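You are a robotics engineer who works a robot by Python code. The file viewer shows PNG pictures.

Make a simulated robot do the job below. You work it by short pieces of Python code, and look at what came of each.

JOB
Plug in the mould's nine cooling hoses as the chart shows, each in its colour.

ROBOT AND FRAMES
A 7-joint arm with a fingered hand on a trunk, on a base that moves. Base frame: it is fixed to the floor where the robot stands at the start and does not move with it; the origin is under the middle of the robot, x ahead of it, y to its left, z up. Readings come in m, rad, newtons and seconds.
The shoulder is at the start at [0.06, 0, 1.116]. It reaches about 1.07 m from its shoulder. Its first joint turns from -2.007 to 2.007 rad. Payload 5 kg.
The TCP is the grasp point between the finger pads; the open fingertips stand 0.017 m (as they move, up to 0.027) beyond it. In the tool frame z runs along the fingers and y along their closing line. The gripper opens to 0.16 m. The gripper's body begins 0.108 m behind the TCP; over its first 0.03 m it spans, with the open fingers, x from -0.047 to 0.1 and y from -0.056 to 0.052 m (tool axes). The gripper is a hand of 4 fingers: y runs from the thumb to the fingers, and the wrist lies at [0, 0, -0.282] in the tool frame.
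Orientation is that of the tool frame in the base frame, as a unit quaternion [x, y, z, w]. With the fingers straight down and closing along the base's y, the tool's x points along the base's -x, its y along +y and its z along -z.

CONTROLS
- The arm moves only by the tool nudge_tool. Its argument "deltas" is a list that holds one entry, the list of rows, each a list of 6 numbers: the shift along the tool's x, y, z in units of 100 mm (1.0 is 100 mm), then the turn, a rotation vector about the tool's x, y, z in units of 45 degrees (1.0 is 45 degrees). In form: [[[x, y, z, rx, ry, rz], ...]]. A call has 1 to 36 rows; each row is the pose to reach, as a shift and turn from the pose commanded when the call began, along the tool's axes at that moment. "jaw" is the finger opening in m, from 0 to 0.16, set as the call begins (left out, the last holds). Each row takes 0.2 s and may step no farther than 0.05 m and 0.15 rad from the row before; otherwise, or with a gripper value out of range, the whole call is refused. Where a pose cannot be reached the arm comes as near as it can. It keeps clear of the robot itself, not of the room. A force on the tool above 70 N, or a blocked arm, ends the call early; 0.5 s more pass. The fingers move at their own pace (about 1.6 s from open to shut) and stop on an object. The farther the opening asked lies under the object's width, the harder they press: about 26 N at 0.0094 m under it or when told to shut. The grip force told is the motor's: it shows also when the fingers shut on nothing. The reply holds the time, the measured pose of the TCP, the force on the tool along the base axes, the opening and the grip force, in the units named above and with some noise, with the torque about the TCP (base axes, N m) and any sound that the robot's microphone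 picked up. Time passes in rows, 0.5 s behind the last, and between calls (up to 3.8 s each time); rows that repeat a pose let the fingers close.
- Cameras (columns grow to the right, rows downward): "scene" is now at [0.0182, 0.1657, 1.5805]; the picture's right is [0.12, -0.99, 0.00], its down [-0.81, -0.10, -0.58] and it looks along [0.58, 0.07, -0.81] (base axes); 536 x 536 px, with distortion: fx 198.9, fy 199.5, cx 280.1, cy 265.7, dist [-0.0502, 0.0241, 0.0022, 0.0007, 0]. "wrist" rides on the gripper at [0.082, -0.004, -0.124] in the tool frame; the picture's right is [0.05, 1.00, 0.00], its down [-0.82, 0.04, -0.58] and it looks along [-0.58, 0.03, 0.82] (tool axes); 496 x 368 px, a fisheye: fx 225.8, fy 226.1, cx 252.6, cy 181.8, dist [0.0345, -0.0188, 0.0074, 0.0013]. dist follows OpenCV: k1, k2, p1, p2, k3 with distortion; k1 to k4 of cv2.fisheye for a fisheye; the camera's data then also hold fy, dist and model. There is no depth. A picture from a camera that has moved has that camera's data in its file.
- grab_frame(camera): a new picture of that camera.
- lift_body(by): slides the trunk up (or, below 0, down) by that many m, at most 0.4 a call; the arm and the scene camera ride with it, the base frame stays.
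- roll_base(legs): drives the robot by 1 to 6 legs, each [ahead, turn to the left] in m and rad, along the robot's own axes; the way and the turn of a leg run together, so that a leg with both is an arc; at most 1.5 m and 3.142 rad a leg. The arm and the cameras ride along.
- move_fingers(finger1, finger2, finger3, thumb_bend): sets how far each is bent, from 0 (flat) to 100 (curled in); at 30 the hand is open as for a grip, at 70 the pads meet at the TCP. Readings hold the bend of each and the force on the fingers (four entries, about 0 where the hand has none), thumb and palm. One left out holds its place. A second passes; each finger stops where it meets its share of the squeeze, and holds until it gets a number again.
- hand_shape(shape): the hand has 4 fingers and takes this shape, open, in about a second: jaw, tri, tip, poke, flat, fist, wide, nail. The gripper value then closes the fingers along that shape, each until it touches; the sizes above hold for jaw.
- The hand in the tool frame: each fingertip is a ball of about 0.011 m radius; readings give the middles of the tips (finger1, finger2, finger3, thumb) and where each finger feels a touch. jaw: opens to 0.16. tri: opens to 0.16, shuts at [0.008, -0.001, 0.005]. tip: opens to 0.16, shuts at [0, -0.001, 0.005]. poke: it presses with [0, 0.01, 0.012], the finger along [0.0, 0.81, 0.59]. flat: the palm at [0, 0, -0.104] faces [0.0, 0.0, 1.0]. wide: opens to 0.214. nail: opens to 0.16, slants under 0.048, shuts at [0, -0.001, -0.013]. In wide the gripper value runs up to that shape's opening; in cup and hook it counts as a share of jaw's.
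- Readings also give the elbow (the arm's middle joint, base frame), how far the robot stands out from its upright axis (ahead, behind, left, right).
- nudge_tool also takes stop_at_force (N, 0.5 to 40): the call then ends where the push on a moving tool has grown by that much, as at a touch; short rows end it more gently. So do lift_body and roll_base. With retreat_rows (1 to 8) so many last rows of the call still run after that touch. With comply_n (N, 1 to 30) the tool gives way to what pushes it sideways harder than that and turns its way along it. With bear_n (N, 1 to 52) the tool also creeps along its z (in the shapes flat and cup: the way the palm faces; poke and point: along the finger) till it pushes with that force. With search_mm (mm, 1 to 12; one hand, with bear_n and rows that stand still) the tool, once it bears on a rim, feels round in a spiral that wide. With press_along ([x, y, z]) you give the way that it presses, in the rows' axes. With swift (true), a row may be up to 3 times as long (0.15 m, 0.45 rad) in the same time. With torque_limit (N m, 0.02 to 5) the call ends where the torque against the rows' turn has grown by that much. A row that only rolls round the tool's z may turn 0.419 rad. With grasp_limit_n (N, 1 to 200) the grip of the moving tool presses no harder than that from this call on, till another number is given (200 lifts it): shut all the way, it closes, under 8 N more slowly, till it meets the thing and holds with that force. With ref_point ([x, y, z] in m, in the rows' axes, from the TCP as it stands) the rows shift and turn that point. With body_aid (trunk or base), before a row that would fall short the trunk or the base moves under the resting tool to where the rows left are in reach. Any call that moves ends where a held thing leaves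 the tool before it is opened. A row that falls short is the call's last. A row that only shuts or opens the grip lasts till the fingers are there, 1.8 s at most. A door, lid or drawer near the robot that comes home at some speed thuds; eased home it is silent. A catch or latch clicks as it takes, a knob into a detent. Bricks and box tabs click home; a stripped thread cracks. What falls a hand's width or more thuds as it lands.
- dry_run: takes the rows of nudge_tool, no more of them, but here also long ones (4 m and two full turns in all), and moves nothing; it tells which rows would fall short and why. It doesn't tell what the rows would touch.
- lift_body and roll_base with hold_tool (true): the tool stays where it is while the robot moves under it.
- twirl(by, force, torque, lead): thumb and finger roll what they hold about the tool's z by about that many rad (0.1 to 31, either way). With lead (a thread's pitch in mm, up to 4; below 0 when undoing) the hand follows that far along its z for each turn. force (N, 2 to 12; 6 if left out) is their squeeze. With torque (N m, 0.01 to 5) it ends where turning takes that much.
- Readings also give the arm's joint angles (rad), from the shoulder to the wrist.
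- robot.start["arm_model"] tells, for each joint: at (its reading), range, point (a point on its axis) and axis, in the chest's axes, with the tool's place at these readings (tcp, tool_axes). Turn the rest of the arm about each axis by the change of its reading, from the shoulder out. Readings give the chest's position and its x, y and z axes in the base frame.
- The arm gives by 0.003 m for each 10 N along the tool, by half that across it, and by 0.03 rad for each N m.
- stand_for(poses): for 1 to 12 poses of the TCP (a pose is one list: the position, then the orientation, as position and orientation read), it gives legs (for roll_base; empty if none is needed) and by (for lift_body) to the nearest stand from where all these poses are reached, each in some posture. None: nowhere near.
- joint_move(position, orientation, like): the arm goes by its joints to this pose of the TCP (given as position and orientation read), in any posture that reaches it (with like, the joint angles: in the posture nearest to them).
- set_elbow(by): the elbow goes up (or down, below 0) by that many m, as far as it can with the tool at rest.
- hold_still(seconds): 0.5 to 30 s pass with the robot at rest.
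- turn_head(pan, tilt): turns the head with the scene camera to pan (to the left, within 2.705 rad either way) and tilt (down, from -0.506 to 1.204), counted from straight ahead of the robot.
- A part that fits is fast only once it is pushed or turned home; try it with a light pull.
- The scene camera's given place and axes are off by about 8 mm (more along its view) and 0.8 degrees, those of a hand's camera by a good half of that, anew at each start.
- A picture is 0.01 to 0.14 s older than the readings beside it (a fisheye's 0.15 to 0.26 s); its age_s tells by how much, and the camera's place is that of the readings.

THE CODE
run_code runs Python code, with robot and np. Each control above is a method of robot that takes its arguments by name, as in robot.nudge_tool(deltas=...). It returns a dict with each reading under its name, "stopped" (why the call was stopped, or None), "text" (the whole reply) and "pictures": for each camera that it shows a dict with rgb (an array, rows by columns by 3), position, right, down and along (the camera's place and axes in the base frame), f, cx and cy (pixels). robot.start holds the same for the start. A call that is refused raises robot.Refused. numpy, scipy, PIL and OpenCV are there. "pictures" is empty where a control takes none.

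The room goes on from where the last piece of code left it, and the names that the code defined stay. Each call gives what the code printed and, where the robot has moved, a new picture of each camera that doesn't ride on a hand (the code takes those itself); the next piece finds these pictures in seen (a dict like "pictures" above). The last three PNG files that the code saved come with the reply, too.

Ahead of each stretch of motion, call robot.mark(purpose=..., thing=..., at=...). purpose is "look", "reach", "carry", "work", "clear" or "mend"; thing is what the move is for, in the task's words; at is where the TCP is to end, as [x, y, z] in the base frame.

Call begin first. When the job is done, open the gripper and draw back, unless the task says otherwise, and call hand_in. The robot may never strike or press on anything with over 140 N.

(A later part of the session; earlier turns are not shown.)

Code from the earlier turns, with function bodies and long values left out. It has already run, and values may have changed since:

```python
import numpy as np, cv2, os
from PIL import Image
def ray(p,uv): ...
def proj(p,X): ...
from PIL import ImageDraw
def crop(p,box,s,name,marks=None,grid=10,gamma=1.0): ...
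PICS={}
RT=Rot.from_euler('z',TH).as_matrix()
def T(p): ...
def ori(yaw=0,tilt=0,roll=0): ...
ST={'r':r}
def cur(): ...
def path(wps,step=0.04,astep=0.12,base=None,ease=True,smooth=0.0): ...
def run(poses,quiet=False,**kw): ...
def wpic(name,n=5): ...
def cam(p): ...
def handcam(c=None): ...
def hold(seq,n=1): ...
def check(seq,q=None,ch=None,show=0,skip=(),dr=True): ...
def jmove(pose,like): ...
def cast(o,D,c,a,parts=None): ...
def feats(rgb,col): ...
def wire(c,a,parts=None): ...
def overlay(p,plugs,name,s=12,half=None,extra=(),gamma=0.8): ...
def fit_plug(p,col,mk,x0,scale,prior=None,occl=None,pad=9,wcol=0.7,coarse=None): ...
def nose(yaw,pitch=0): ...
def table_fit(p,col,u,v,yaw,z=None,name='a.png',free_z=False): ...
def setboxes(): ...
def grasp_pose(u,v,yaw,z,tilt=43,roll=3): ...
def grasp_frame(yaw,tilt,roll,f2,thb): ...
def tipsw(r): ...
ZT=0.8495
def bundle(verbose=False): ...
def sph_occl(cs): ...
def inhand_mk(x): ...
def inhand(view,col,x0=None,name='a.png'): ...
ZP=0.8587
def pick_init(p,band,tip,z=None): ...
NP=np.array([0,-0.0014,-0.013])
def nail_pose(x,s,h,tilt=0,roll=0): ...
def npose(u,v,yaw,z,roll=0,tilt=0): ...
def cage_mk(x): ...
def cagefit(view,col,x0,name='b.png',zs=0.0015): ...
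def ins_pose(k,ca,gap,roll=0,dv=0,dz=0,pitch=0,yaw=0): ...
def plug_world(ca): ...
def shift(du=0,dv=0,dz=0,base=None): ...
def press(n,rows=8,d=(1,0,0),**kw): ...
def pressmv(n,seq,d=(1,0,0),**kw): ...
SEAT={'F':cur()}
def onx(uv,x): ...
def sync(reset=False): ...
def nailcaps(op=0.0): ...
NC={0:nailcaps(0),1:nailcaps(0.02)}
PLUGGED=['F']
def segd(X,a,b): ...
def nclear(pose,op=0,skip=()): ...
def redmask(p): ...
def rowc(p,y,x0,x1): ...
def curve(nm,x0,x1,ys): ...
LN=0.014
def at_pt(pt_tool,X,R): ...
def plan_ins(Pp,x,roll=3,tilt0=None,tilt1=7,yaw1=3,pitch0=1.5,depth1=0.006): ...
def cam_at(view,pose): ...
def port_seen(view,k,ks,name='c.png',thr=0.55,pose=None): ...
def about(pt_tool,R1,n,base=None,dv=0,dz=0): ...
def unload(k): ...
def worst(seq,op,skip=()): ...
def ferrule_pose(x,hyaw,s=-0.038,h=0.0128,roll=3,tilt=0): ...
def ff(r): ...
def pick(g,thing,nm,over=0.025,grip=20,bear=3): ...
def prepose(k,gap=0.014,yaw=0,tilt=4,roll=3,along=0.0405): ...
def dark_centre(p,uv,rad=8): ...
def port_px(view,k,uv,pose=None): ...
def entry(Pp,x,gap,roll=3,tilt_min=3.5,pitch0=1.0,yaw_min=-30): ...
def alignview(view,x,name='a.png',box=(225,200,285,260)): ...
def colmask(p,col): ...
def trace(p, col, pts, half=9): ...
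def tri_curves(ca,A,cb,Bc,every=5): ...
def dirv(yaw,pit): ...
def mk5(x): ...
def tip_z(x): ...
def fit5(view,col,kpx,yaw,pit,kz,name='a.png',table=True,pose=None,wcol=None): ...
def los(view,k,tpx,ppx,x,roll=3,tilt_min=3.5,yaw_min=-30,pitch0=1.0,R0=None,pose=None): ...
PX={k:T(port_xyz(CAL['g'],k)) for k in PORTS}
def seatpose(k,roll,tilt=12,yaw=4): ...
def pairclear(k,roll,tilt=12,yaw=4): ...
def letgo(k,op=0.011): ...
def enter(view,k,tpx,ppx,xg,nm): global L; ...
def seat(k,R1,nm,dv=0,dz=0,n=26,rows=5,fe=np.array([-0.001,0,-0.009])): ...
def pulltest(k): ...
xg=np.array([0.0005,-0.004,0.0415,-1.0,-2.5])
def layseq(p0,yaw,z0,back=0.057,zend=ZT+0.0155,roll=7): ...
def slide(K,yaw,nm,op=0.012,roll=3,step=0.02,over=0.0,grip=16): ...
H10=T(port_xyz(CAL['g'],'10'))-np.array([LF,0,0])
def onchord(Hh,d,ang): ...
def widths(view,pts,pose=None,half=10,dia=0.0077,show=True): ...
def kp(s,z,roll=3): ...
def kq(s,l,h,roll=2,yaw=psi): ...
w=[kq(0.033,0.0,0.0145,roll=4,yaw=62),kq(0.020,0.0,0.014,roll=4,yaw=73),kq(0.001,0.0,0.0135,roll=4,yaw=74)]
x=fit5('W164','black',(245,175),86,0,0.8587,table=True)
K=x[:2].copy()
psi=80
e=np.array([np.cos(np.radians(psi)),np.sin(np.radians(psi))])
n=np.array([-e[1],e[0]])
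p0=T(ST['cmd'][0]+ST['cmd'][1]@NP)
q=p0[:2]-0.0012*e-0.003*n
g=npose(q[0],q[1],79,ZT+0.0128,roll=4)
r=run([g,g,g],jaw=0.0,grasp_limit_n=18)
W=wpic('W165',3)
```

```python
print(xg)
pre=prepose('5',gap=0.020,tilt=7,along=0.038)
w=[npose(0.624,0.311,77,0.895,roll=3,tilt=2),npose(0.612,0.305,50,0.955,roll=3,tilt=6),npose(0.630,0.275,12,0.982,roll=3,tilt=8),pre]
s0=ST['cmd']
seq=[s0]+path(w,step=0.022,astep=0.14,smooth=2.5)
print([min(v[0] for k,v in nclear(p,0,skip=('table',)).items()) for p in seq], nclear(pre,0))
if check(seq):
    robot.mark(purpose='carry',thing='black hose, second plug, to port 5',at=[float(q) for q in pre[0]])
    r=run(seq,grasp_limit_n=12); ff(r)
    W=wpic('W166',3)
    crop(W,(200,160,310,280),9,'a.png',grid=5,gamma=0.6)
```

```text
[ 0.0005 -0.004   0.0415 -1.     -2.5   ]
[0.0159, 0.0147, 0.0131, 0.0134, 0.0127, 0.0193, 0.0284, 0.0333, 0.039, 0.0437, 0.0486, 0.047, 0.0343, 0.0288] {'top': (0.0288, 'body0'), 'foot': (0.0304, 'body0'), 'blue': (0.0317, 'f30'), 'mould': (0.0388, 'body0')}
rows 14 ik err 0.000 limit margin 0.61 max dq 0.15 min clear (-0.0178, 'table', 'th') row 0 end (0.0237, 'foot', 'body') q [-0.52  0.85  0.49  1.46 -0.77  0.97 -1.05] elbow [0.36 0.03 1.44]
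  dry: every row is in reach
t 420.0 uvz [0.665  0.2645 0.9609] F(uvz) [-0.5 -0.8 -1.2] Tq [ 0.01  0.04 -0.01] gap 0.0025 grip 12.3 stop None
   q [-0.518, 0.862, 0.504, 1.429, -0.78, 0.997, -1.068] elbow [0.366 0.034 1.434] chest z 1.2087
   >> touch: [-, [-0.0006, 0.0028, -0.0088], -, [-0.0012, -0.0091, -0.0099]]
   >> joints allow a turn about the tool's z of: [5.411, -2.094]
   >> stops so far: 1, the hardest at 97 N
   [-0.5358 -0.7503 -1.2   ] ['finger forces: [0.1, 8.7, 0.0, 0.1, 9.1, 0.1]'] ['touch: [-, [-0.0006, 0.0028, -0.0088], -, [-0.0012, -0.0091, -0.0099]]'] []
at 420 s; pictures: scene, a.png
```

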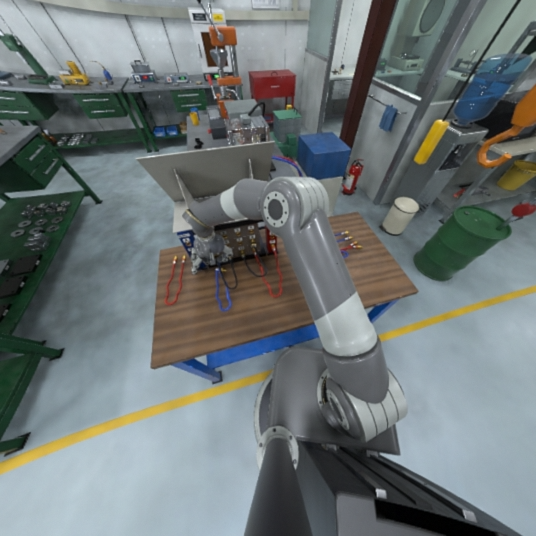

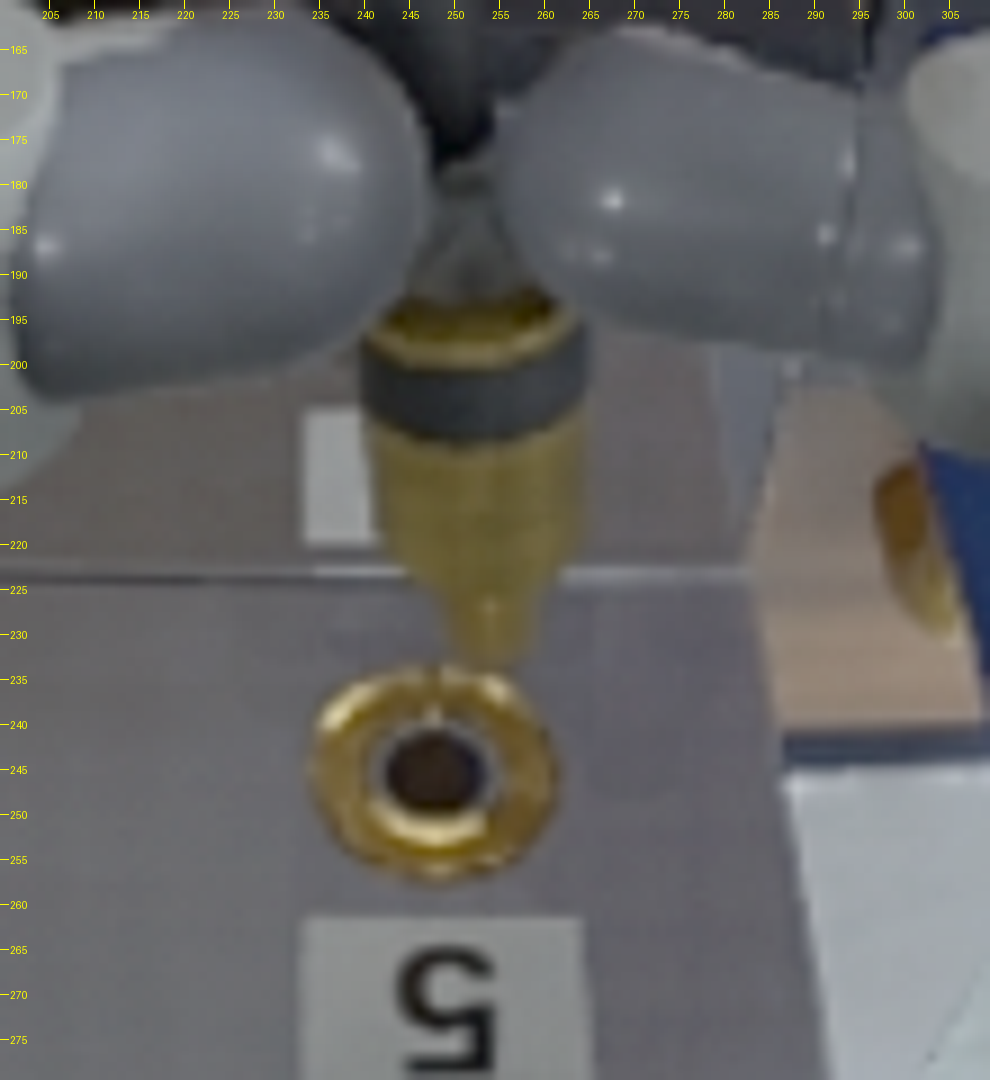

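```python
xg=cagefit('W166','black',[-0.001,-0.008,0.038,3,2])
c_,a_=cage_mk(xg); print('tip px',proj(handcam(),(c_+LN*a_)[None]))
crop(W,(230,210,275,262),18,'a.png',grid=2,gamma=0.55)
```

```text
cage: y -0.0022 z -0.0068 along 0.0375 pitch 3.6 yaw 4.4 cost 348
tip px [[253.5703 228.1438]]
at 420 s; pictures: b.png, a.png
```

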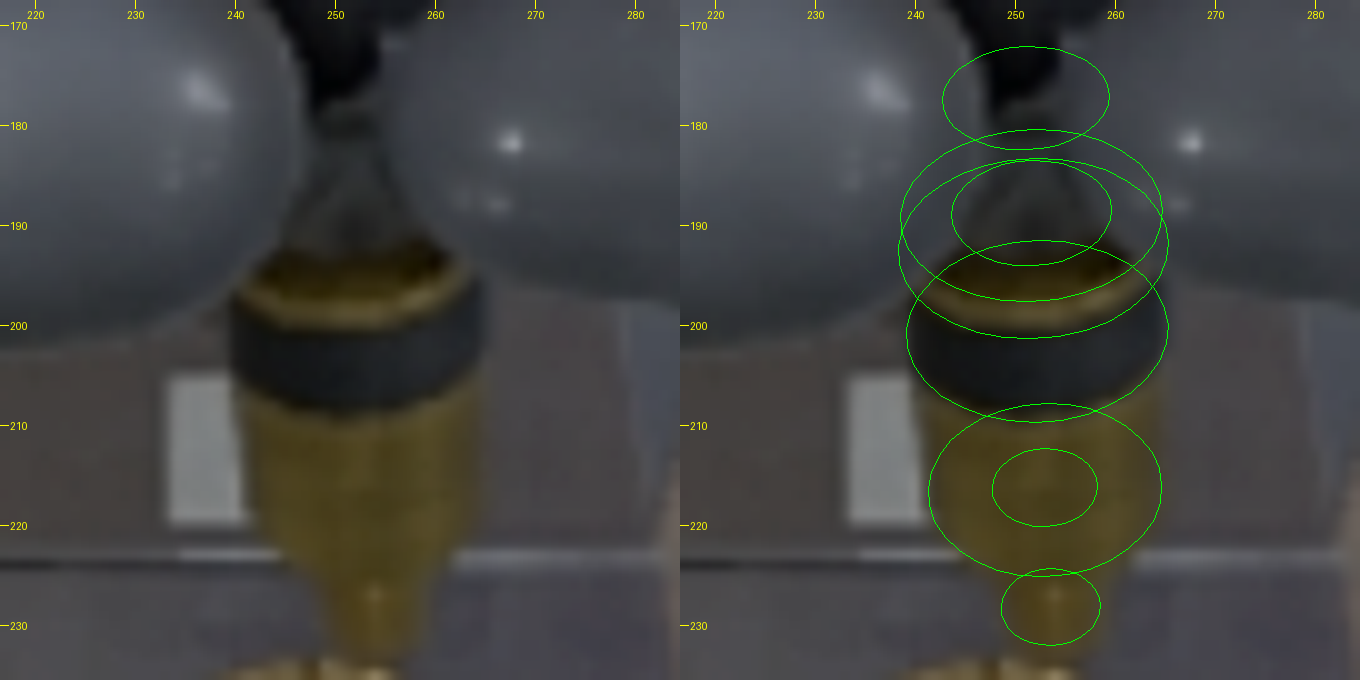

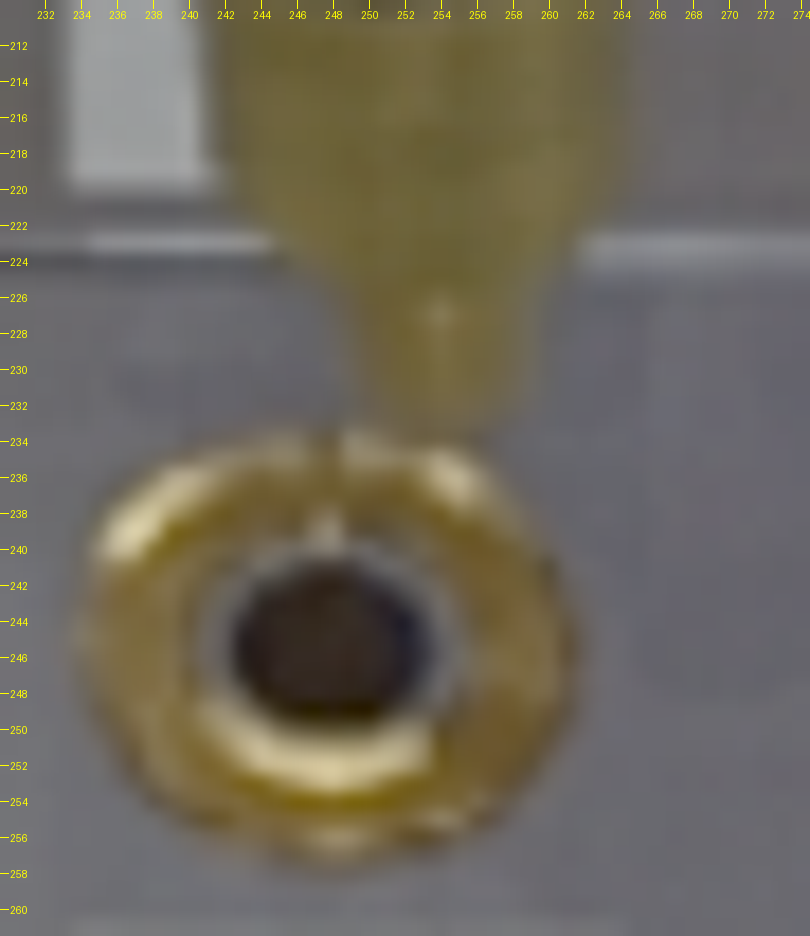

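```python
L=los('W166','5',(254.0,229.7),(247.8,245.5),xg,tilt_min=6)
g=L['at'](-0.005); print(nclear(L['at'](0.0006,0.0065),0))
robot.mark(purpose='work',thing='black plug into port 5',at=[float(q) for q in L['at'](0.0006,0.014)[0]])
r=run(hold(path([g],step=0.01,astep=0.06)),stop_at_force=6); ff(r)
W=wpic('W167',3); crop(W,(230,205,280,255),18,'a.png',grid=2,gamma=0.55)
```

```text
entry yaw -4.3 tilt 6.0; plug yaw -0.1 pitch 2.6
port [0.7334 0.2625 0.974 ] tip now [0.7139 0.267  0.9715] ray [ 0.81  0.01 -0.59]
{'blue': (-0.0028, 'f30'), 'top': (-0.002, 'body0'), 'foot': (-0.0008, 'body0'), 'mould': (0.0089, 'body0')}
t 421.4 uvz [0.6808 0.2628 0.9672] F(uvz) [ 0.4  0.2 -1. ] Tq [ 0.01 -0.    0.  ] gap 0.0025 grip 12.3 stop None
   q [-0.534, 0.887, 0.487, 1.354, -0.771, 1.056, -1.047] elbow [0.373 0.037 1.426] chest z 1.2087
   >> touch: [-, [-0.0016, 0.0012, -0.0097], -, [-0.0013, -0.0089, -0.0106]]
   >> joints allow a turn about the tool's z of: [5.411, -2.094]
   >> stops so far: 1, the hardest at 97 N
   [ 0.3934  0.1589 -1.    ] ['finger forces: [0.0, 8.7, 0.0, 0.0, 9.0, 0.1]'] ['touch: [-, [-0.0016, 0.0012, -0.0097], -, [-0.0013, -0.0089, -0.0106]]'] []
at 421 s; pictures: scene, a.png
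```

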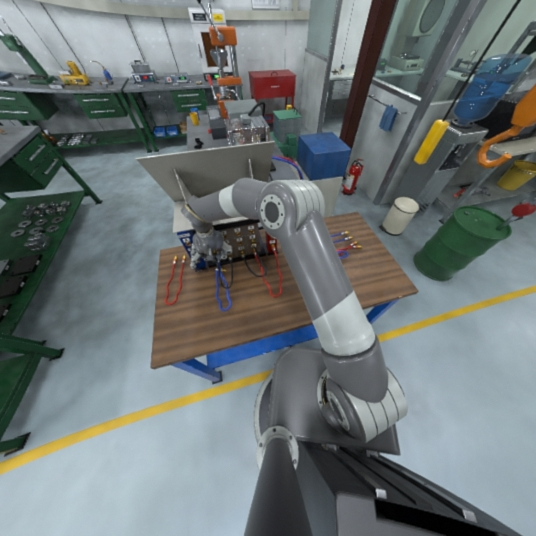

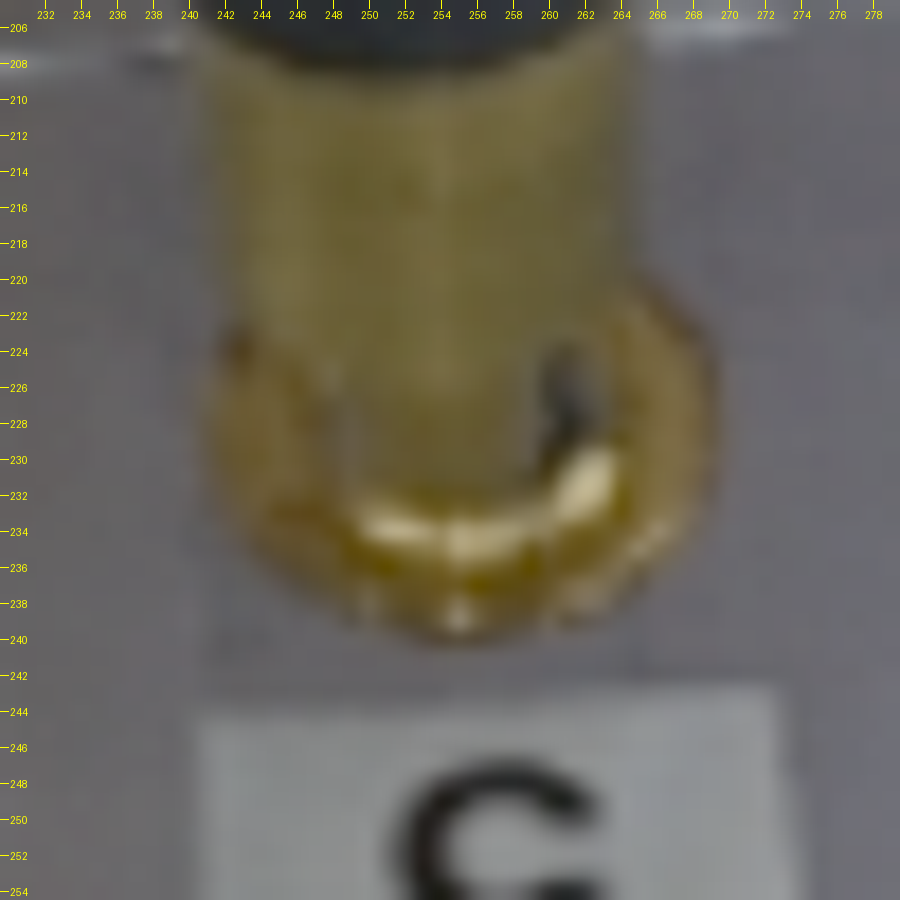

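```python
def enter2(view,k,tpx,ppx,xg,nm,depth=0.0045):
    global L
    L=los(view,k,tpx,ppx,xg,R0=ST['cmd'][1])
    seq=[L['at'](s) for s in (-0.003,-0.001,0.0004)]+[L['at'](0.0006,d) for d in np.linspace(0.002,depth,2 if depth<0.005 else 3)]
    print(nclear(seq[-1],0))
    r=run(seq,stop_at_force=8); ff(r)
    e=T(cur()[0]+cur()[1]@L['nt'])-L['Pp']; print('tip',e)
    W=wpic(nm,3); x0,y0=int(tpx[0]),int(tpx[1]); crop(W,(x0-25,y0-30,x0+25,y0+20),14,'a.png',grid=2,gamma=0.55); return e
e=enter2('W167','5',(254.2,229.2),(255.4,228.3),xg,'W168',depth=0.004)
```

```text
port [0.7334 0.2638 0.9726] tip now [0.7282 0.2627 0.9773] ray [ 0.81  0.01 -0.59]
{'blue': (-0.0005, 'f30'), 'top': (0.0002, 'body0'), 'foot': (0.0016, 'body0'), 'mould': (0.0109, 'body0')}
t 422.8 uvz [0.6873 0.2657 0.961 ] F(uvz) [-6.4 -0.1 -1.3] Tq [-0.01 -0.13  0.11] gap 0.0025 grip 12.1 stop None
   q [-0.539, 0.913, 0.483, 1.318, -0.777, 1.068, -1.066] elbow [0.377 0.039 1.419] chest z 1.208
   >> touch: [-, [-0.0006, 0.0019, -0.0095], [-0.0407, 0.0955, 0.0048], [0.0, -0.0093, -0.0103]]
   >> joints allow a turn about the tool's z of: [5.411, -2.094]
   >> stops so far: 1, the hardest at 97 N
   [-6.4469 -0.088  -1.3   ] ['finger forces: [0.0, 8.8, 1.5, 0.1, 9.4, 0.4]'] ['touch: [-, [-0.0006, 0.0019, -0.0095], [-0.0407, 0.0955, 0.0048], [0.0, -0.0093, -0.0103]]'] []
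tip [ 0.005  -0.     -0.0023]
at 423 s; pictures: scene, a.png
```

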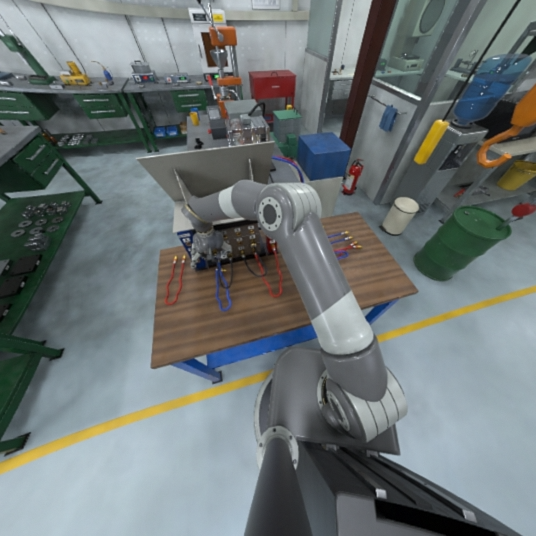

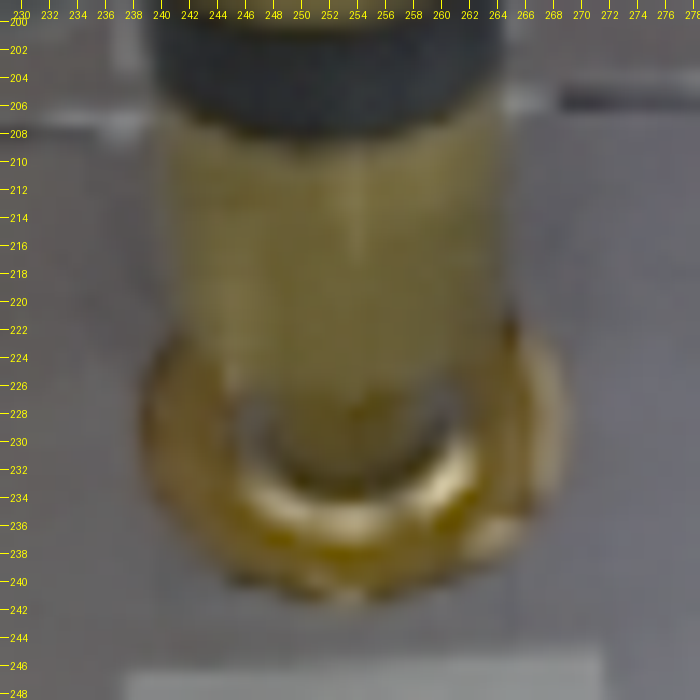

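```python
fe=L['fe']; print(fe); e=T(cur()[0]+cur()[1]@fe)-L['Pp']; ec=T(ST['cmd'][0]+ST['cmd'][1]@fe)-L['Pp']; print(e,ec)
ok=seat('5',ori(3,13,3),'W169',dv=-ec[1],dz=-ec[2]*0.8,n=26,fe=fe); print(ok)
```

```text
[-0.0014 -0.0016 -0.0073]
[-0.0456 -0.0001 -0.0043] [-0.0459  0.0001 -0.0027]
{'blue': (0.009, 'f30'), 'top': (0.0111, 'body0'), 'foot': (0.0147, 'body0'), 'mould': (0.0215, 'body0')}
   (ended 0.0041 m, 0.022 rad off the last row)
t 424.6 uvz [0.6911 0.2663 0.9626] F(uvz) [-25.5  -3.   -2. ] Tq [ 0.09 -0.03 -0.25] gap 0.0019 grip 5.3 stop None
   q [-0.532, 0.871, 0.482, 1.415, -0.815, 0.908, -1.044] elbow [0.368 0.036 1.431] chest z 1.2082
   >> touch: [-, [-0.0002, 0.0009, -0.007], -, [-0.0056, -0.0103, -0.0047]]
   >> joints allow a turn about the tool's z of: [5.411, -2.094]
   >> stops so far: 1, the hardest at 97 N
   [-26.5663  -2.9546  -1.3   ] ['finger forces: [0.0, 5.7, 0.0, 0.1, 34.0, 0.0]'] ['touch: [-, [-0.0002, 0.0009, -0.007], -, [-0.0056, -0.0103, -0.0047]]'] []
fe [-0.0424  0.0006 -0.0027]
False
at 425 s; pictures: scene, a.png
```

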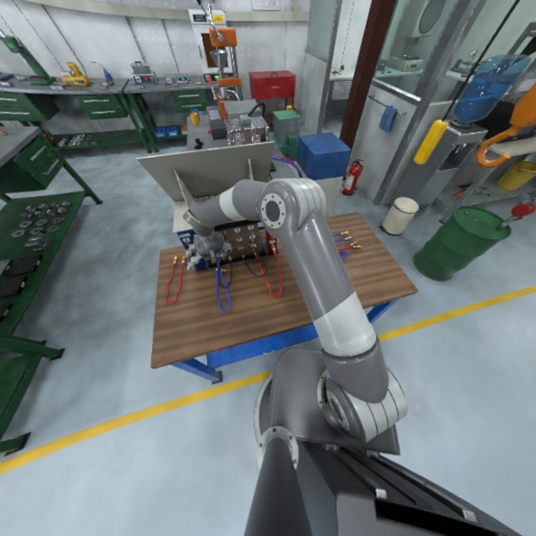

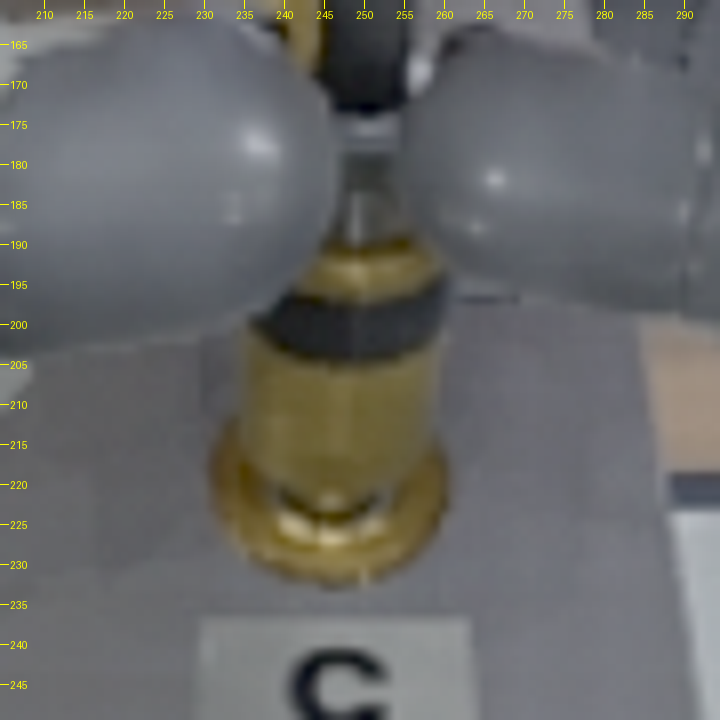

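```python
W=PICS['W169']
x=fit5('W169','black',(250,174),0,5,0.969,table=False,name='b.png')
Pp=port_px('W169','5',(245.8,220.5),cur()); print('port seen',Pp,'kink rel',x[:3]-Pp)
c=cam_at('W169',cur())
for du in (0.040,0.043,0.046):
    d=RT.T@ray(c,np.array([250.,174.5])); o=T(np.array(c['position'])); X=o+d*(Pp[0]-du-o[0])/d[0]; print(du,X-Pp)
for nm,k in SEAT.items(): print(nm, T(k[0])-PX[nm], )
```

```text
kink [0.6873 0.2635 0.9681] yaw -1.9 pitch 13.8 cost 162 tipz 0.9684 in tool [ 0.0027 -0.0024 -0.0063] axis [-1.   -0.07 -0.04]
port seen [0.7334 0.2632 0.974 ] kink rel [-0.0462  0.0003 -0.006 ]
0.04 [-0.04    0.0004 -0.0098]
0.043 [-0.043   0.0001 -0.0069]
0.046 [-0.046  -0.0003 -0.0039]
F [-0.0435  0.0013 -0.0115]
12 [-0.0398 -0.0028 -0.0091]
11 [-0.0409  0.0011 -0.0107]
8 [-0.036   0.0001 -0.0082]
9 [-0.0356 -0.0022 -0.0096]
10 [-0.0406 -0.0005 -0.0034]
at 425 s; pictures: b.png
```

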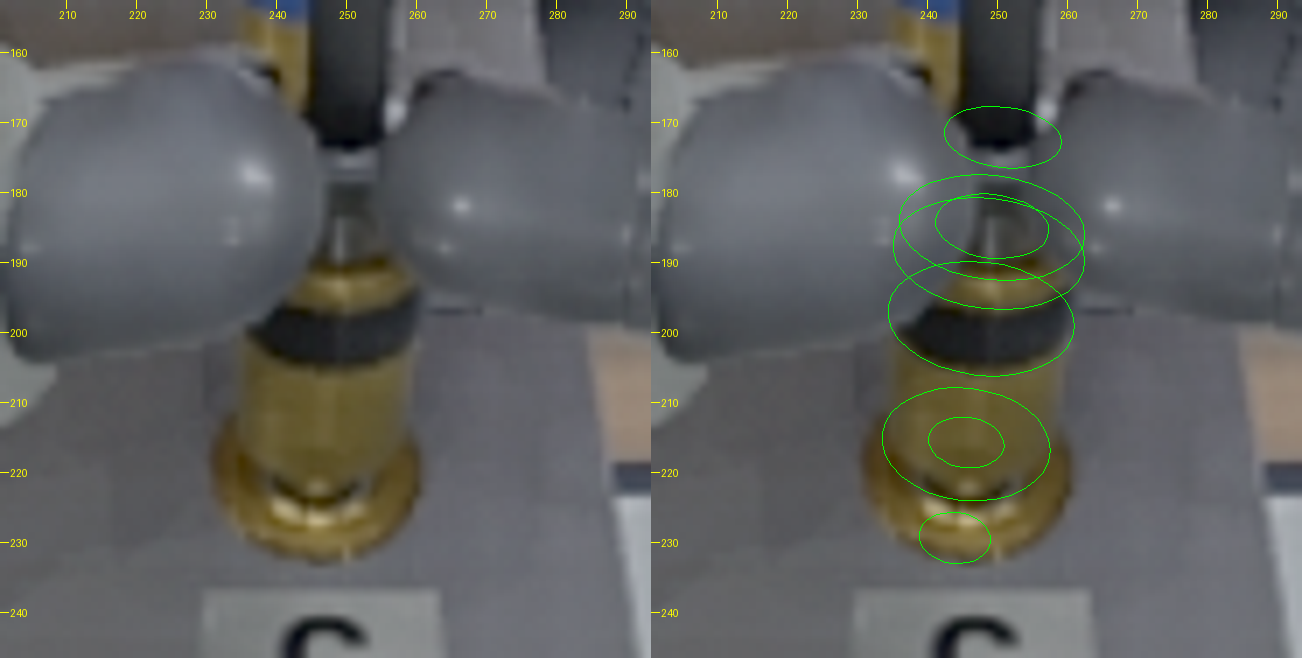

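```python
ST['cmd']=cur()
s=[shift(-0.002,-0.0003,0.0015),shift(-0.003,-0.0005,0.004),shift(-0.003,-0.0005,0.0065)]
r=run(s); ff(r)
r=pressmv(26,[ST['cmd']]*6,grasp_limit_n=25); ff(r)
print('fe',T(cur()[0]+cur()[1]@fe)-Pp)
W=wpic('W170',3); crop(W,(205,160,295,250),8,'a.png',grid=5,gamma=0.55)
```

```text
t 425.7 uvz [0.6969 0.2644 0.97  ] F(uvz) [-12.8  -1.5  -2.1] Tq [ 0.04  0.05 -0.13] gap 0.0015 grip 5.1 stop None
   q [-0.529, 0.859, 0.483, 1.414, -0.813, 0.916, -1.054] elbow [0.367 0.031 1.436] chest z 1.2087
   >> touch: [-, [0.0, 0.0008, -0.0088], -, [-0.0051, -0.0099, -0.003]]
   >> joints allow a turn about the tool's z of: [5.411, -2.094]
   >> stops so far: 1, the hardest at 97 N
   [-12.8103  -1.515   -2.1   ] ['finger forces: [0.1, 4.0, 0.1, 0.0, 18.3, 0.1]'] ['touch: [-, [0.0, 0.0008, -0.0088], -, [-0.0051, -0.0099, -0.003]]'] []
   (ended 0.0101 m, 0.007 rad off the last row)
t 427.0 uvz [0.6982 0.2652 0.969 ] F(uvz) [-20.3  -2.9  -1.5] Tq [ 0.02 -0.03 -0.33] gap 0.0018 grip 5.1 stop None
   q [-0.529, 0.871, 0.485, 1.393, -0.81, 0.929, -1.065] elbow [0.368 0.032 1.43 ] chest z 1.2096
   >> touch: [-, [0.0004, 0.001, -0.0084], -, [-0.0056, -0.0113, -0.0017]]
   >> joints allow a turn about the tool's z of: [5.411, -2.094]
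   >> heard: snap
   >> stops so far: 1, the hardest at 97 N
   [-27.1438  -3.0354  -0.2   ] ['finger forces: [0.0, 5.1, 0.0, 0.0, 30.0, 0.0]'] ['touch: [-, [0.0004, 0.001, -0.0084], -, [-0.0056, -0.0113, -0.0017]]'] ['heard: snap']
fe [-0.0353  0.      0.0023]
at 427 s; pictures: scene, a.png
```

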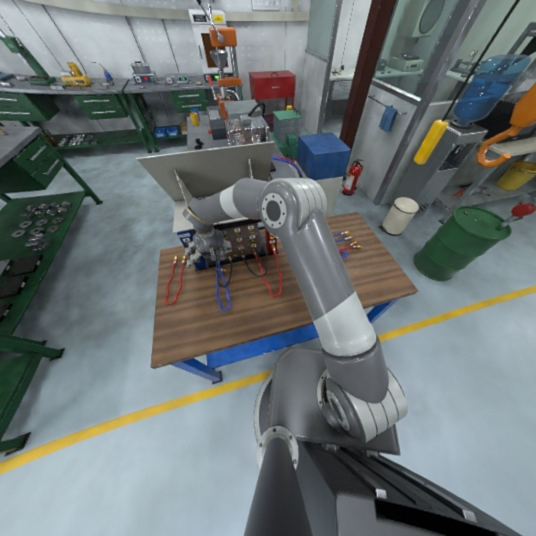

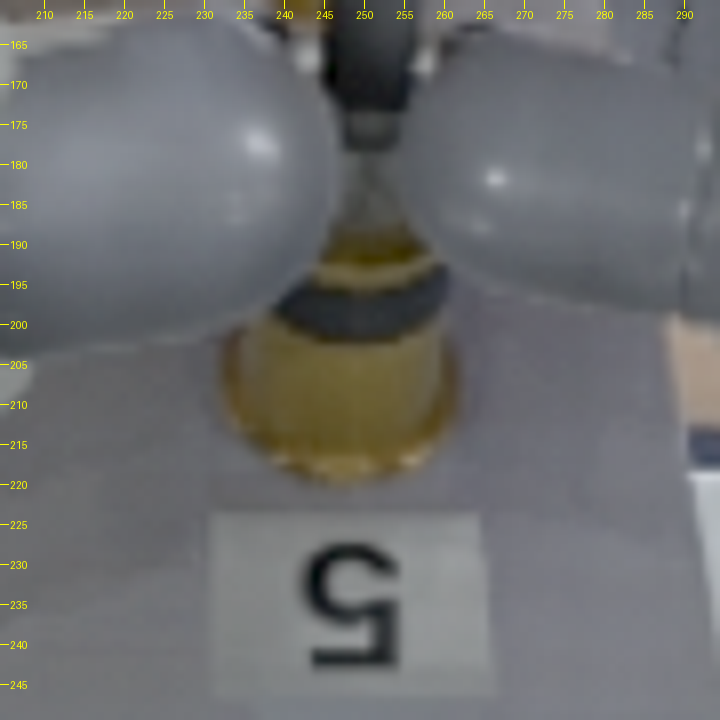

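```python
Fu=pulltest('5')
if Fu>1.5:
    r=letgo('5')
    W=wpic('W171',3); crop(W,(150,110,350,290),5,'a.png',grid=10,gamma=0.55)
```

```text
[2.2377 2.2006 0.3   ] ['finger forces: [0.1, 7.8, 0.1, 0.1, 7.2, 0.1]'] ['touch: [-, [-0.0041, 0.0016, -0.0032], -, [-0.0057, -0.0091, -0.0017]]'] []
pull 2.2 N, hand moved [-0.0022 -0.001   0.0034]
t 429.9 uvz [0.6864 0.2654 0.9732] F(uvz) [0.2 1.4 0. ] Tq [0.02 0.   0.02] gap 0.012 grip 0.0 stop None
   q [-0.524, 0.829, 0.487, 1.464, -0.81, 0.88, -1.03] elbow [0.359 0.033 1.446] chest z 1.2082
   >> joints allow a turn about the tool's z of: [5.411, -2.094]
   >> stops so far: 1, the hardest at 97 N
   [0.1788 1.445  0.    ] ['finger forces: [0.0, 0.0, 0.1, 0.0, 0.0, 0.0]'] [] []
at 430 s; pictures: scene, a.png
```

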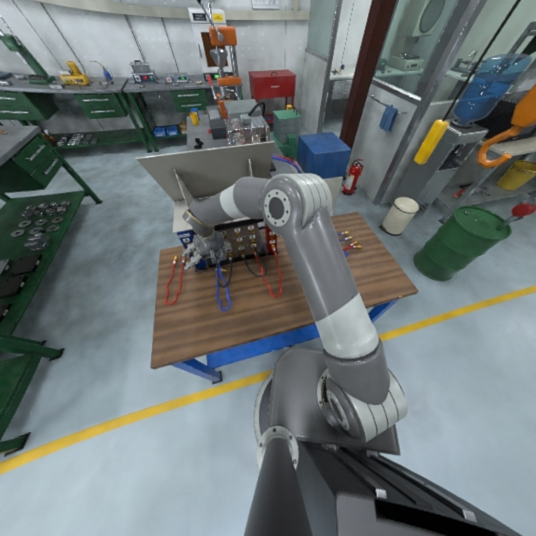

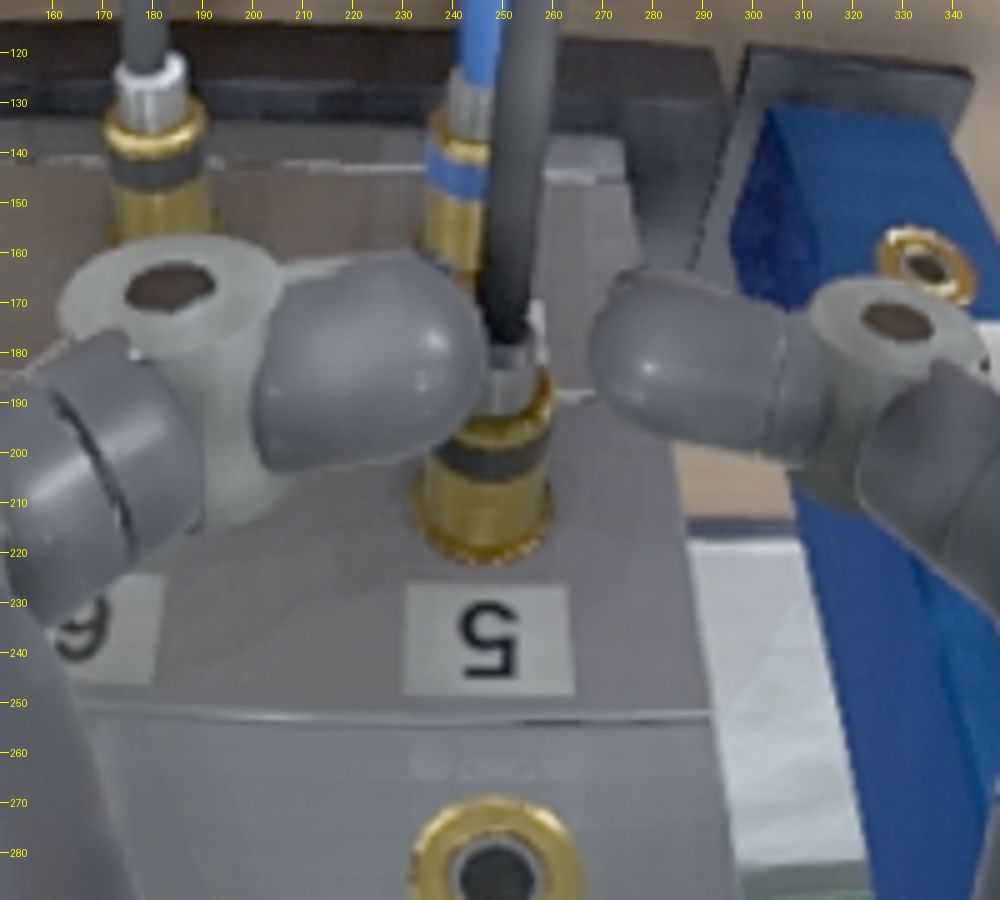

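```python
def seatclear(k,plugged,roll,tilt,yaw=2):
    global PLUGGED
    old=PLUGGED; PLUGGED=list(plugged)
    R=ori(yaw,tilt,roll); g=at_pt(np.array([-0.001,-0.0015,-0.007]),PX[k]-np.array([0.0366,0.001,0]),R)
    P,Rr,N=NC[0]; 
    o=nclear(g,0,skip=('table',)); PLUGGED=old
    return o
base=list(PLUGGED); print(base)
def scan(k,extra,rolls,tilts=(10,14,18,24),yaws=(0,6)):
    out=[]
    for ro in rolls:
        best=None
        for ti in tilts:
            for yw in yaws:
                o=seatclear(k,base+extra,ro,ti,yw); hard=min([v[0] for kk,v in o.items() if not kk.startswith('hose')]+[0.03])
                if best is None or hard>best[0]+0.001: best=(hard,ti,yw,{kk:v for kk,v in list(o.items())[:3]})
        print(k,extra,'roll',ro,best)
scan('7',[],(-35,-30,-25,-20,-15,-10,-5,0,5,10,15,20))
scan('7',['4','E'],(-35,-30,-25,-20,-10,0,10))
scan('E',[],(3,10,15,20,25)); scan('E',['7'],(10,15,20,25))
scan('D',['E','7'],(3,10)); scan('D',['E','4','7'],(3,10,15,20,25))
scan('4',['E','7','D'],(-10,-3,3,10)); scan('4',['E','7'],(3,))
```

```text
['F', '12', '11', '8', '9', '10', '5']
7 [] roll -35 (0.0076, 14, 6, {'hose10': (0.0015, 'f10'), 'mould': (0.0076, 'f30'), 'plug5': (0.0077, 'f32')})
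7 [] roll -30 (0.0068, 14, 6, {'hose10': (0.0065, 'f10'), 'plug9': (0.0068, 'f30'), 'plug5': (0.0079, 'f31')})
7 [] roll -25 (0.0066, 14, 6, {'plug5': (0.0066, 'f31'), 'plug9': (0.0067, 'f30'), 'mould': (0.0085, 'f30')})
7 [] roll -20 (0.0045, 14, 6, {'plug5': (0.0045, 'f31'), 'mould': (0.0089, 'f30'), 'plug9': (0.0106, 'f30')})
7 [] roll -15 (0.0015, 10, 6, {'top': (0.0015, 'body0'), 'plug5': (0.0023, 'f31'), 'foot': (0.0033, 'body0')})
7 [] roll -10 (-0.0001, 10, 6, {'plug5': (-0.0001, 'f30'), 'top': (0.0004, 'body0'), 'foot': (0.0021, 'body0')})
7 [] roll -5 (-0.0019, 10, 0, {'mould': (-0.0019, 'f30'), 'plug5': (-0.0018, 'f30'), 'top': (0.0016, 'body0')})
7 [] roll 0 (-0.0042, 24, 0, {'plug5': (-0.0042, 'f30'), 'mould': (-0.0012, 'f30'), 'hose8': (0.0066, 'th1')})
7 [] roll 5 (0.0005, 24, 6, {'plug5': (0.0005, 'f30'), 'hose8': (0.0029, 'th1'), 'plug8': (0.0031, 'th1')})
7 [] roll 10 (-0.0004, 14, 6, {'plug8': (-0.0004, 'th1'), 'hose8': (0.0004, 'th1'), 'hose5': (0.003, 'f10')})
7 [] roll 15 (-0.0019, 10, 0, {'hose8': (-0.0029, 'th1'), 'mould': (-0.0019, 'f30'), 'plug8': (-0.0017, 'th1')})
7 [] roll 20 (-0.002, 18, 0, {'hose8': (-0.0079, 'th1'), 'plug8': (-0.002, 'th1'), 'mould': (-0.0017, 'f30')})
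7 ['4', 'E'] roll -35 (0.0076, 14, 6, {'hose10': (0.0015, 'f10'), 'mould': (0.0076, 'f30'), 'plug5': (0.0077, 'f32')})
7 ['4', 'E'] roll -30 (0.0068, 14, 6, {'hose10': (0.0065, 'f10'), 'plug9': (0.0068, 'f30'), 'plug5': (0.0079, 'f31')})
7 ['4', 'E'] roll -25 (0.0071, 24, 6, {'hose4': (0.0008, 'th2'), 'plug5': (0.0071, 'f31'), 'plug4': (0.0071, 'th2')})
7 ['4', 'E'] roll -20 (0.0032, 24, 6, {'hose4': (-0.0044, 'th2'), 'plug4': (0.0032, 'th2'), 'plug5': (0.0039, 'f31')})
7 ['4', 'E'] roll -10 (-0.0019, 14, 0, {'hose4': (-0.0086, 'th2'), 'mould': (-0.0019, 'f30'), 'plug4': (-0.0014, 'th2')})
7 ['4', 'E'] roll 0 (-0.0042, 24, 0, {'hose4': (-0.0127, 'th2'), 'plug5': (-0.0042, 'f30'), 'mould': (-0.0012, 'f30')})
7 ['4', 'E'] roll 10 (-0.0003, 18, 6, {'hose4': (-0.0143, 'th2'), 'plug8': (-0.0003, 'th1'), 'hose8': (-0.0002, 'th1')})
E [] roll 3 (-0.002, 24, 6, {'hose8': (-0.0137, 'f10'), 'plug8': (-0.002, 'f30'), 'mould': (0.0113, 'f30')})
E [] roll 10 (0.0075, 24, 6, {'hose8': (-0.0076, 'f10'), 'plug8': (0.0075, 'f30'), 'mould': (0.011, 'f30')})
E [] roll 15 (0.0103, 14, 6, {'hose8': (0.0017, 'f10'), 'mould': (0.0103, 'f30'), 'plug8': (0.0109, 'f30')})
E [] roll 20 (0.0099, 14, 6, {'mould': (0.0099, 'f30'), 'hose8': (0.0099, 'f10'), 'foot': (0.0118, 'body0')})
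E [] roll 25 (0.0096, 14, 6, {'mould': (0.0096, 'f30'), 'foot': (0.011, 'body0'), 'top': (0.0158, 'f32')})
E ['7'] roll 10 (0.0075, 24, 6, {'hose8': (-0.0076, 'f10'), 'plug8': (0.0075, 'f30'), 'mould': (0.011, 'f30')})
E ['7'] roll 15 (0.0103, 14, 6, {'hose8': (0.0017, 'f10'), 'mould': (0.0103, 'f30'), 'plug8': (0.0109, 'f30')})
E ['7'] roll 20 (0.0099, 14, 6, {'mould': (0.0099, 'f30'), 'hose8': (0.0099, 'f10'), 'foot': (0.0118, 'body0')})
E ['7'] roll 25 (0.0096, 14, 6, {'mould': (0.0096, 'f30'), 'foot': (0.011, 'body0'), 'top': (0.0158, 'f32')})
D ['E', '7'] roll 3 (0.0113, 24, 6, {'mould': (0.0113, 'f30'), 'top': (0.0133, 'f31'), 'foot': (0.022, 'f32')})
D ['E', '7'] roll 10 (0.009, 24, 6, {'top': (0.009, 'f31'), 'mould': (0.011, 'f30'), 'foot': (0.0182, 'f32')})
D ['E', '4', '7'] roll 3 (-0.002, 24, 6, {'hose4': (-0.0137, 'f10'), 'plug4': (-0.002, 'f30'), 'mould': (0.0113, 'f30')})
D ['E', '4', '7'] roll 10 (0.0075, 24, 6, {'hose4': (-0.0076, 'f10'), 'plug4': (0.0075, 'f30'), 'top': (0.009, 'f31')})
D ['E', '4', '7'] roll 15 (0.006, 24, 6, {'hose4': (-0.0014, 'f10'), 'top': (0.006, 'f31'), 'mould': (0.0108, 'f30')})
D ['E', '4', '7'] roll 20 (0.0018, 14, 6, {'top': (0.0018, 'f31'), 'foot': (0.0053, 'f32'), 'mould': (0.0099, 'f30')})
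D ['E', '4', '7'] roll 25 (0.0001, 10, 6, {'top': (0.0001, 'f31'), 'foot': (0.0006, 'f32'), 'mould': (0.0096, 'f30')})
4 ['E', '7', 'D'] roll -10 (0.0096, 14, 6, {'mould': (0.0096, 'f30'), 'top': (0.0099, 'f32'), 'foot': (0.0144, 'f32')})
4 ['E', '7', 'D'] roll -3 (0.0099, 18, 6, {'mould': (0.0099, 'f30'), 'top': (0.0117, 'f31'), 'foot': (0.0171, 'f32')})
4 ['E', '7', 'D'] roll 3 (0.0104, 24, 6, {'mould': (0.0104, 'f30'), 'top': (0.0125, 'f31'), 'foot': (0.0212, 'f32')})
4 ['E', '7', 'D'] roll 10 (0.0081, 24, 6, {'top': (0.0081, 'f31'), 'mould': (0.0101, 'f30'), 'foot': (0.0174, 'f32')})
4 ['E', '7'] roll 3 (0.0104, 24, 6, {'mould': (0.0104, 'f30'), 'top': (0.0125, 'f31'), 'foot': (0.0212, 'f32')})
at 430 s; pictures: none, as the robot has not moved
```

```python
import time
from scipy.optimize import minimize
def Ushape(Lh,n,w=0.045):
    s=(np.arange(1,n))*Lh/n; r=w/2; b0=Lh/2-np.pi*r/2*1.3; b1=Lh/2+np.pi*r/2*1.3
    k=np.clip((np.minimum(s+Lh/n/2,b1)-np.maximum(s-Lh/n/2,b0)),0,None); return k/k.sum()*np.pi
def simrod(A0,head,hand,route,Lh=0.51,n=17,EI=0.015,wh=0.40,wp=0.27,mu=1.0,step=0.01,lift=0.55,th_init=None,bhead=None):
    """A0 kink of held plug, head: nose heading; hand +1: free leg on the right (CCW), -1: on the left. route: (u,v,height)"""
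    ds=Lh/n; k0=Ushape(Lh,n)*hand
    th=np.radians(head+180)+np.r_[0,np.cumsum(k0)] if th_init is None else th_init.copy()
    ph=np.radians(head if bhead is None else bhead)
    def pts(A,z):
        P=A+np.vstack([[0,0],np.cumsum(ds*np.c_[np.cos(z[:-1]),np.sin(z[:-1])],0)]); d=np.array([np.cos(z[-1]),np.sin(z[-1])])
        return np.vstack([P,P[-1]+0.009*d,P[-1]+0.037*d])
    z=np.r_[th,ph]; A=np.array(A0,float); Pp=pts(A,z); out=[(Pp,z)]; hp=0
    w=np.r_[np.where(np.arange(n+1)>n*0.35,wh*ds*1.15,0),wp*0.45,wp*0.55]*mu
    for wpnt in route:
        tgt=np.array(wpnt[:2]); m=max(1,int(np.linalg.norm(tgt-A)/step)); A1=A.copy()
        for i in range(1,m+1):
            A=A1+(tgt-A1)*i/m
            def f(z):
                P=pts(A,z); d=P-Pp; nr=np.sqrt((d**2).sum(1)+1e-8); dk=np.diff(z[:-1])-k0
                E=0.5*EI/ds*(dk**2).sum()+(w*nr).sum(); G=(w/nr)[:,None]*d
                S=np.cumsum(G[::-1],0)[::-1]; g=np.zeros(n+1)
                g[:n]=ds*(-S[1:n+1,0]*np.sin(z[:n])+S[1:n+1,1]*np.cos(z[:n]))
                g[n]=(0.009*G[-2]+0.037*G[-1])@np.array([-np.sin(z[-1]),np.cos(z[-1])])
                g[1:n]+=EI/ds*dk; g[:n-1]-=EI/ds*dk
                return E*1e3,g*1e3
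            z=minimize(f,z,jac=True,method='BFGS',options=dict(gtol=1e-3,maxiter=200)).x; Pp=pts(A,z)
        out.append((Pp,z))
    return out
def simshow(outs,name='a.png',extra=()):
    ims=[]
    for out in outs:
        s=800; im=Image.new('RGB',(int(1.3*s),int(0.8*s)),(255,255,255)); d=ImageDraw.Draw(im); X=lambda p:((0.68-p[1])*s,(0.95-p[0])*s)
        d.rectangle([X((0.92,0.57)),X((0.32,-0.62))],outline=(150,100,50)); d.rectangle([X((0.92,0.384)),X((0.735,-0.036))],fill=(180,180,180))
        for pl,c in [([(0.7,0.2646),(0.49,0.225),(0.47,0.25),(0.49,0.275),(0.7,0.285)],'blue'),([(0.7,0.084),(0.5,0.06),(0.475,0.03),(0.5,0),(0.7,-0.012)],'red'),([(0.7,0.144),(0.58,0.12),(0.56,0.09),(0.58,0.07),(0.7,0.084)],'black'),([(0.7,0.204),(0.58,0.2),(0.56,0.23),(0.58,0.26),(0.7,0.2646)],'black')]+list(extra):
            d.line([X(p) for p in pl],fill=c,width=1)
        for i,(P,z) in enumerate(out):
            c=(int(255*i/(len(out)-1)),160-int(160*i/(len(out)-1)),0); d.line([X(p) for p in P[:-2]],fill=c,width=3 if i==len(out)-1 else 2); d.line([X(P[-3]),X(P[-1])],fill=(200,160,0),width=8); d.text(X(P[0]),str(i),fill=(0,0,0))
        P,z=out[-1]; print('b kink',P[-3].round(3),'plug %.0f hose %.0f chord %.3f'%(np.degrees(z[-1])%360,np.degrees(z[-2])%360,np.linalg.norm(P[-3]-P[0])))
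        ims.append(im)
    o=Image.new('RGB',(ims[0].width*min(2,len(ims)),ims[0].height*((len(ims)+1)//2)),(255,255,255))
    for i,im in enumerate(ims): o.paste(im,((i%2)*im.width,(i//2)*im.height))
    o.resize((int(o.width*0.75),int(o.height*0.75))).save(name)
t0=time.time()
o1=simrod((0.797,0.444),-3,-1,[(0.66,0.42),(0.50,0.36),(0.42,0.2),(0.40,0.0),(0.42,-0.18),(0.56,-0.10),(0.69,-0.012)])
o2=simrod((0.797,0.444),-3,-1,[(0.66,0.42),(0.45,0.40),(0.33,0.28),(0.31,0.05),(0.36,-0.18),(0.54,-0.12),(0.69,-0.012)])
o3=simrod((0.80,0.488),-3,1,[(0.66,0.50),(0.45,0.48),(0.36,0.3),(0.36,0.05),(0.38,-0.18),(0.54,-0.12),(0.69,-0.012)])
o4=simrod((0.797,0.444),-3,-1,[(0.66,0.42),(0.50,0.36),(0.42,0.2),(0.45,0.0),(0.56,-0.02),(0.69,-0.012)])
simshow([o1,o2,o3,o4]); print(time.time()-t0)
```

```text
b kink [0.541 0.078] plug 121 hose 77 chord 0.174
b kink [0.471 0.085] plug 136 hose 96 chord 0.240
b kink [0.439 0.043] plug 150 hose 223 chord 0.257
b kink [0.594 0.223] plug 99 hose 55 chord 0.254
5.3279523849487305
at 430 s; pictures: a.png
```

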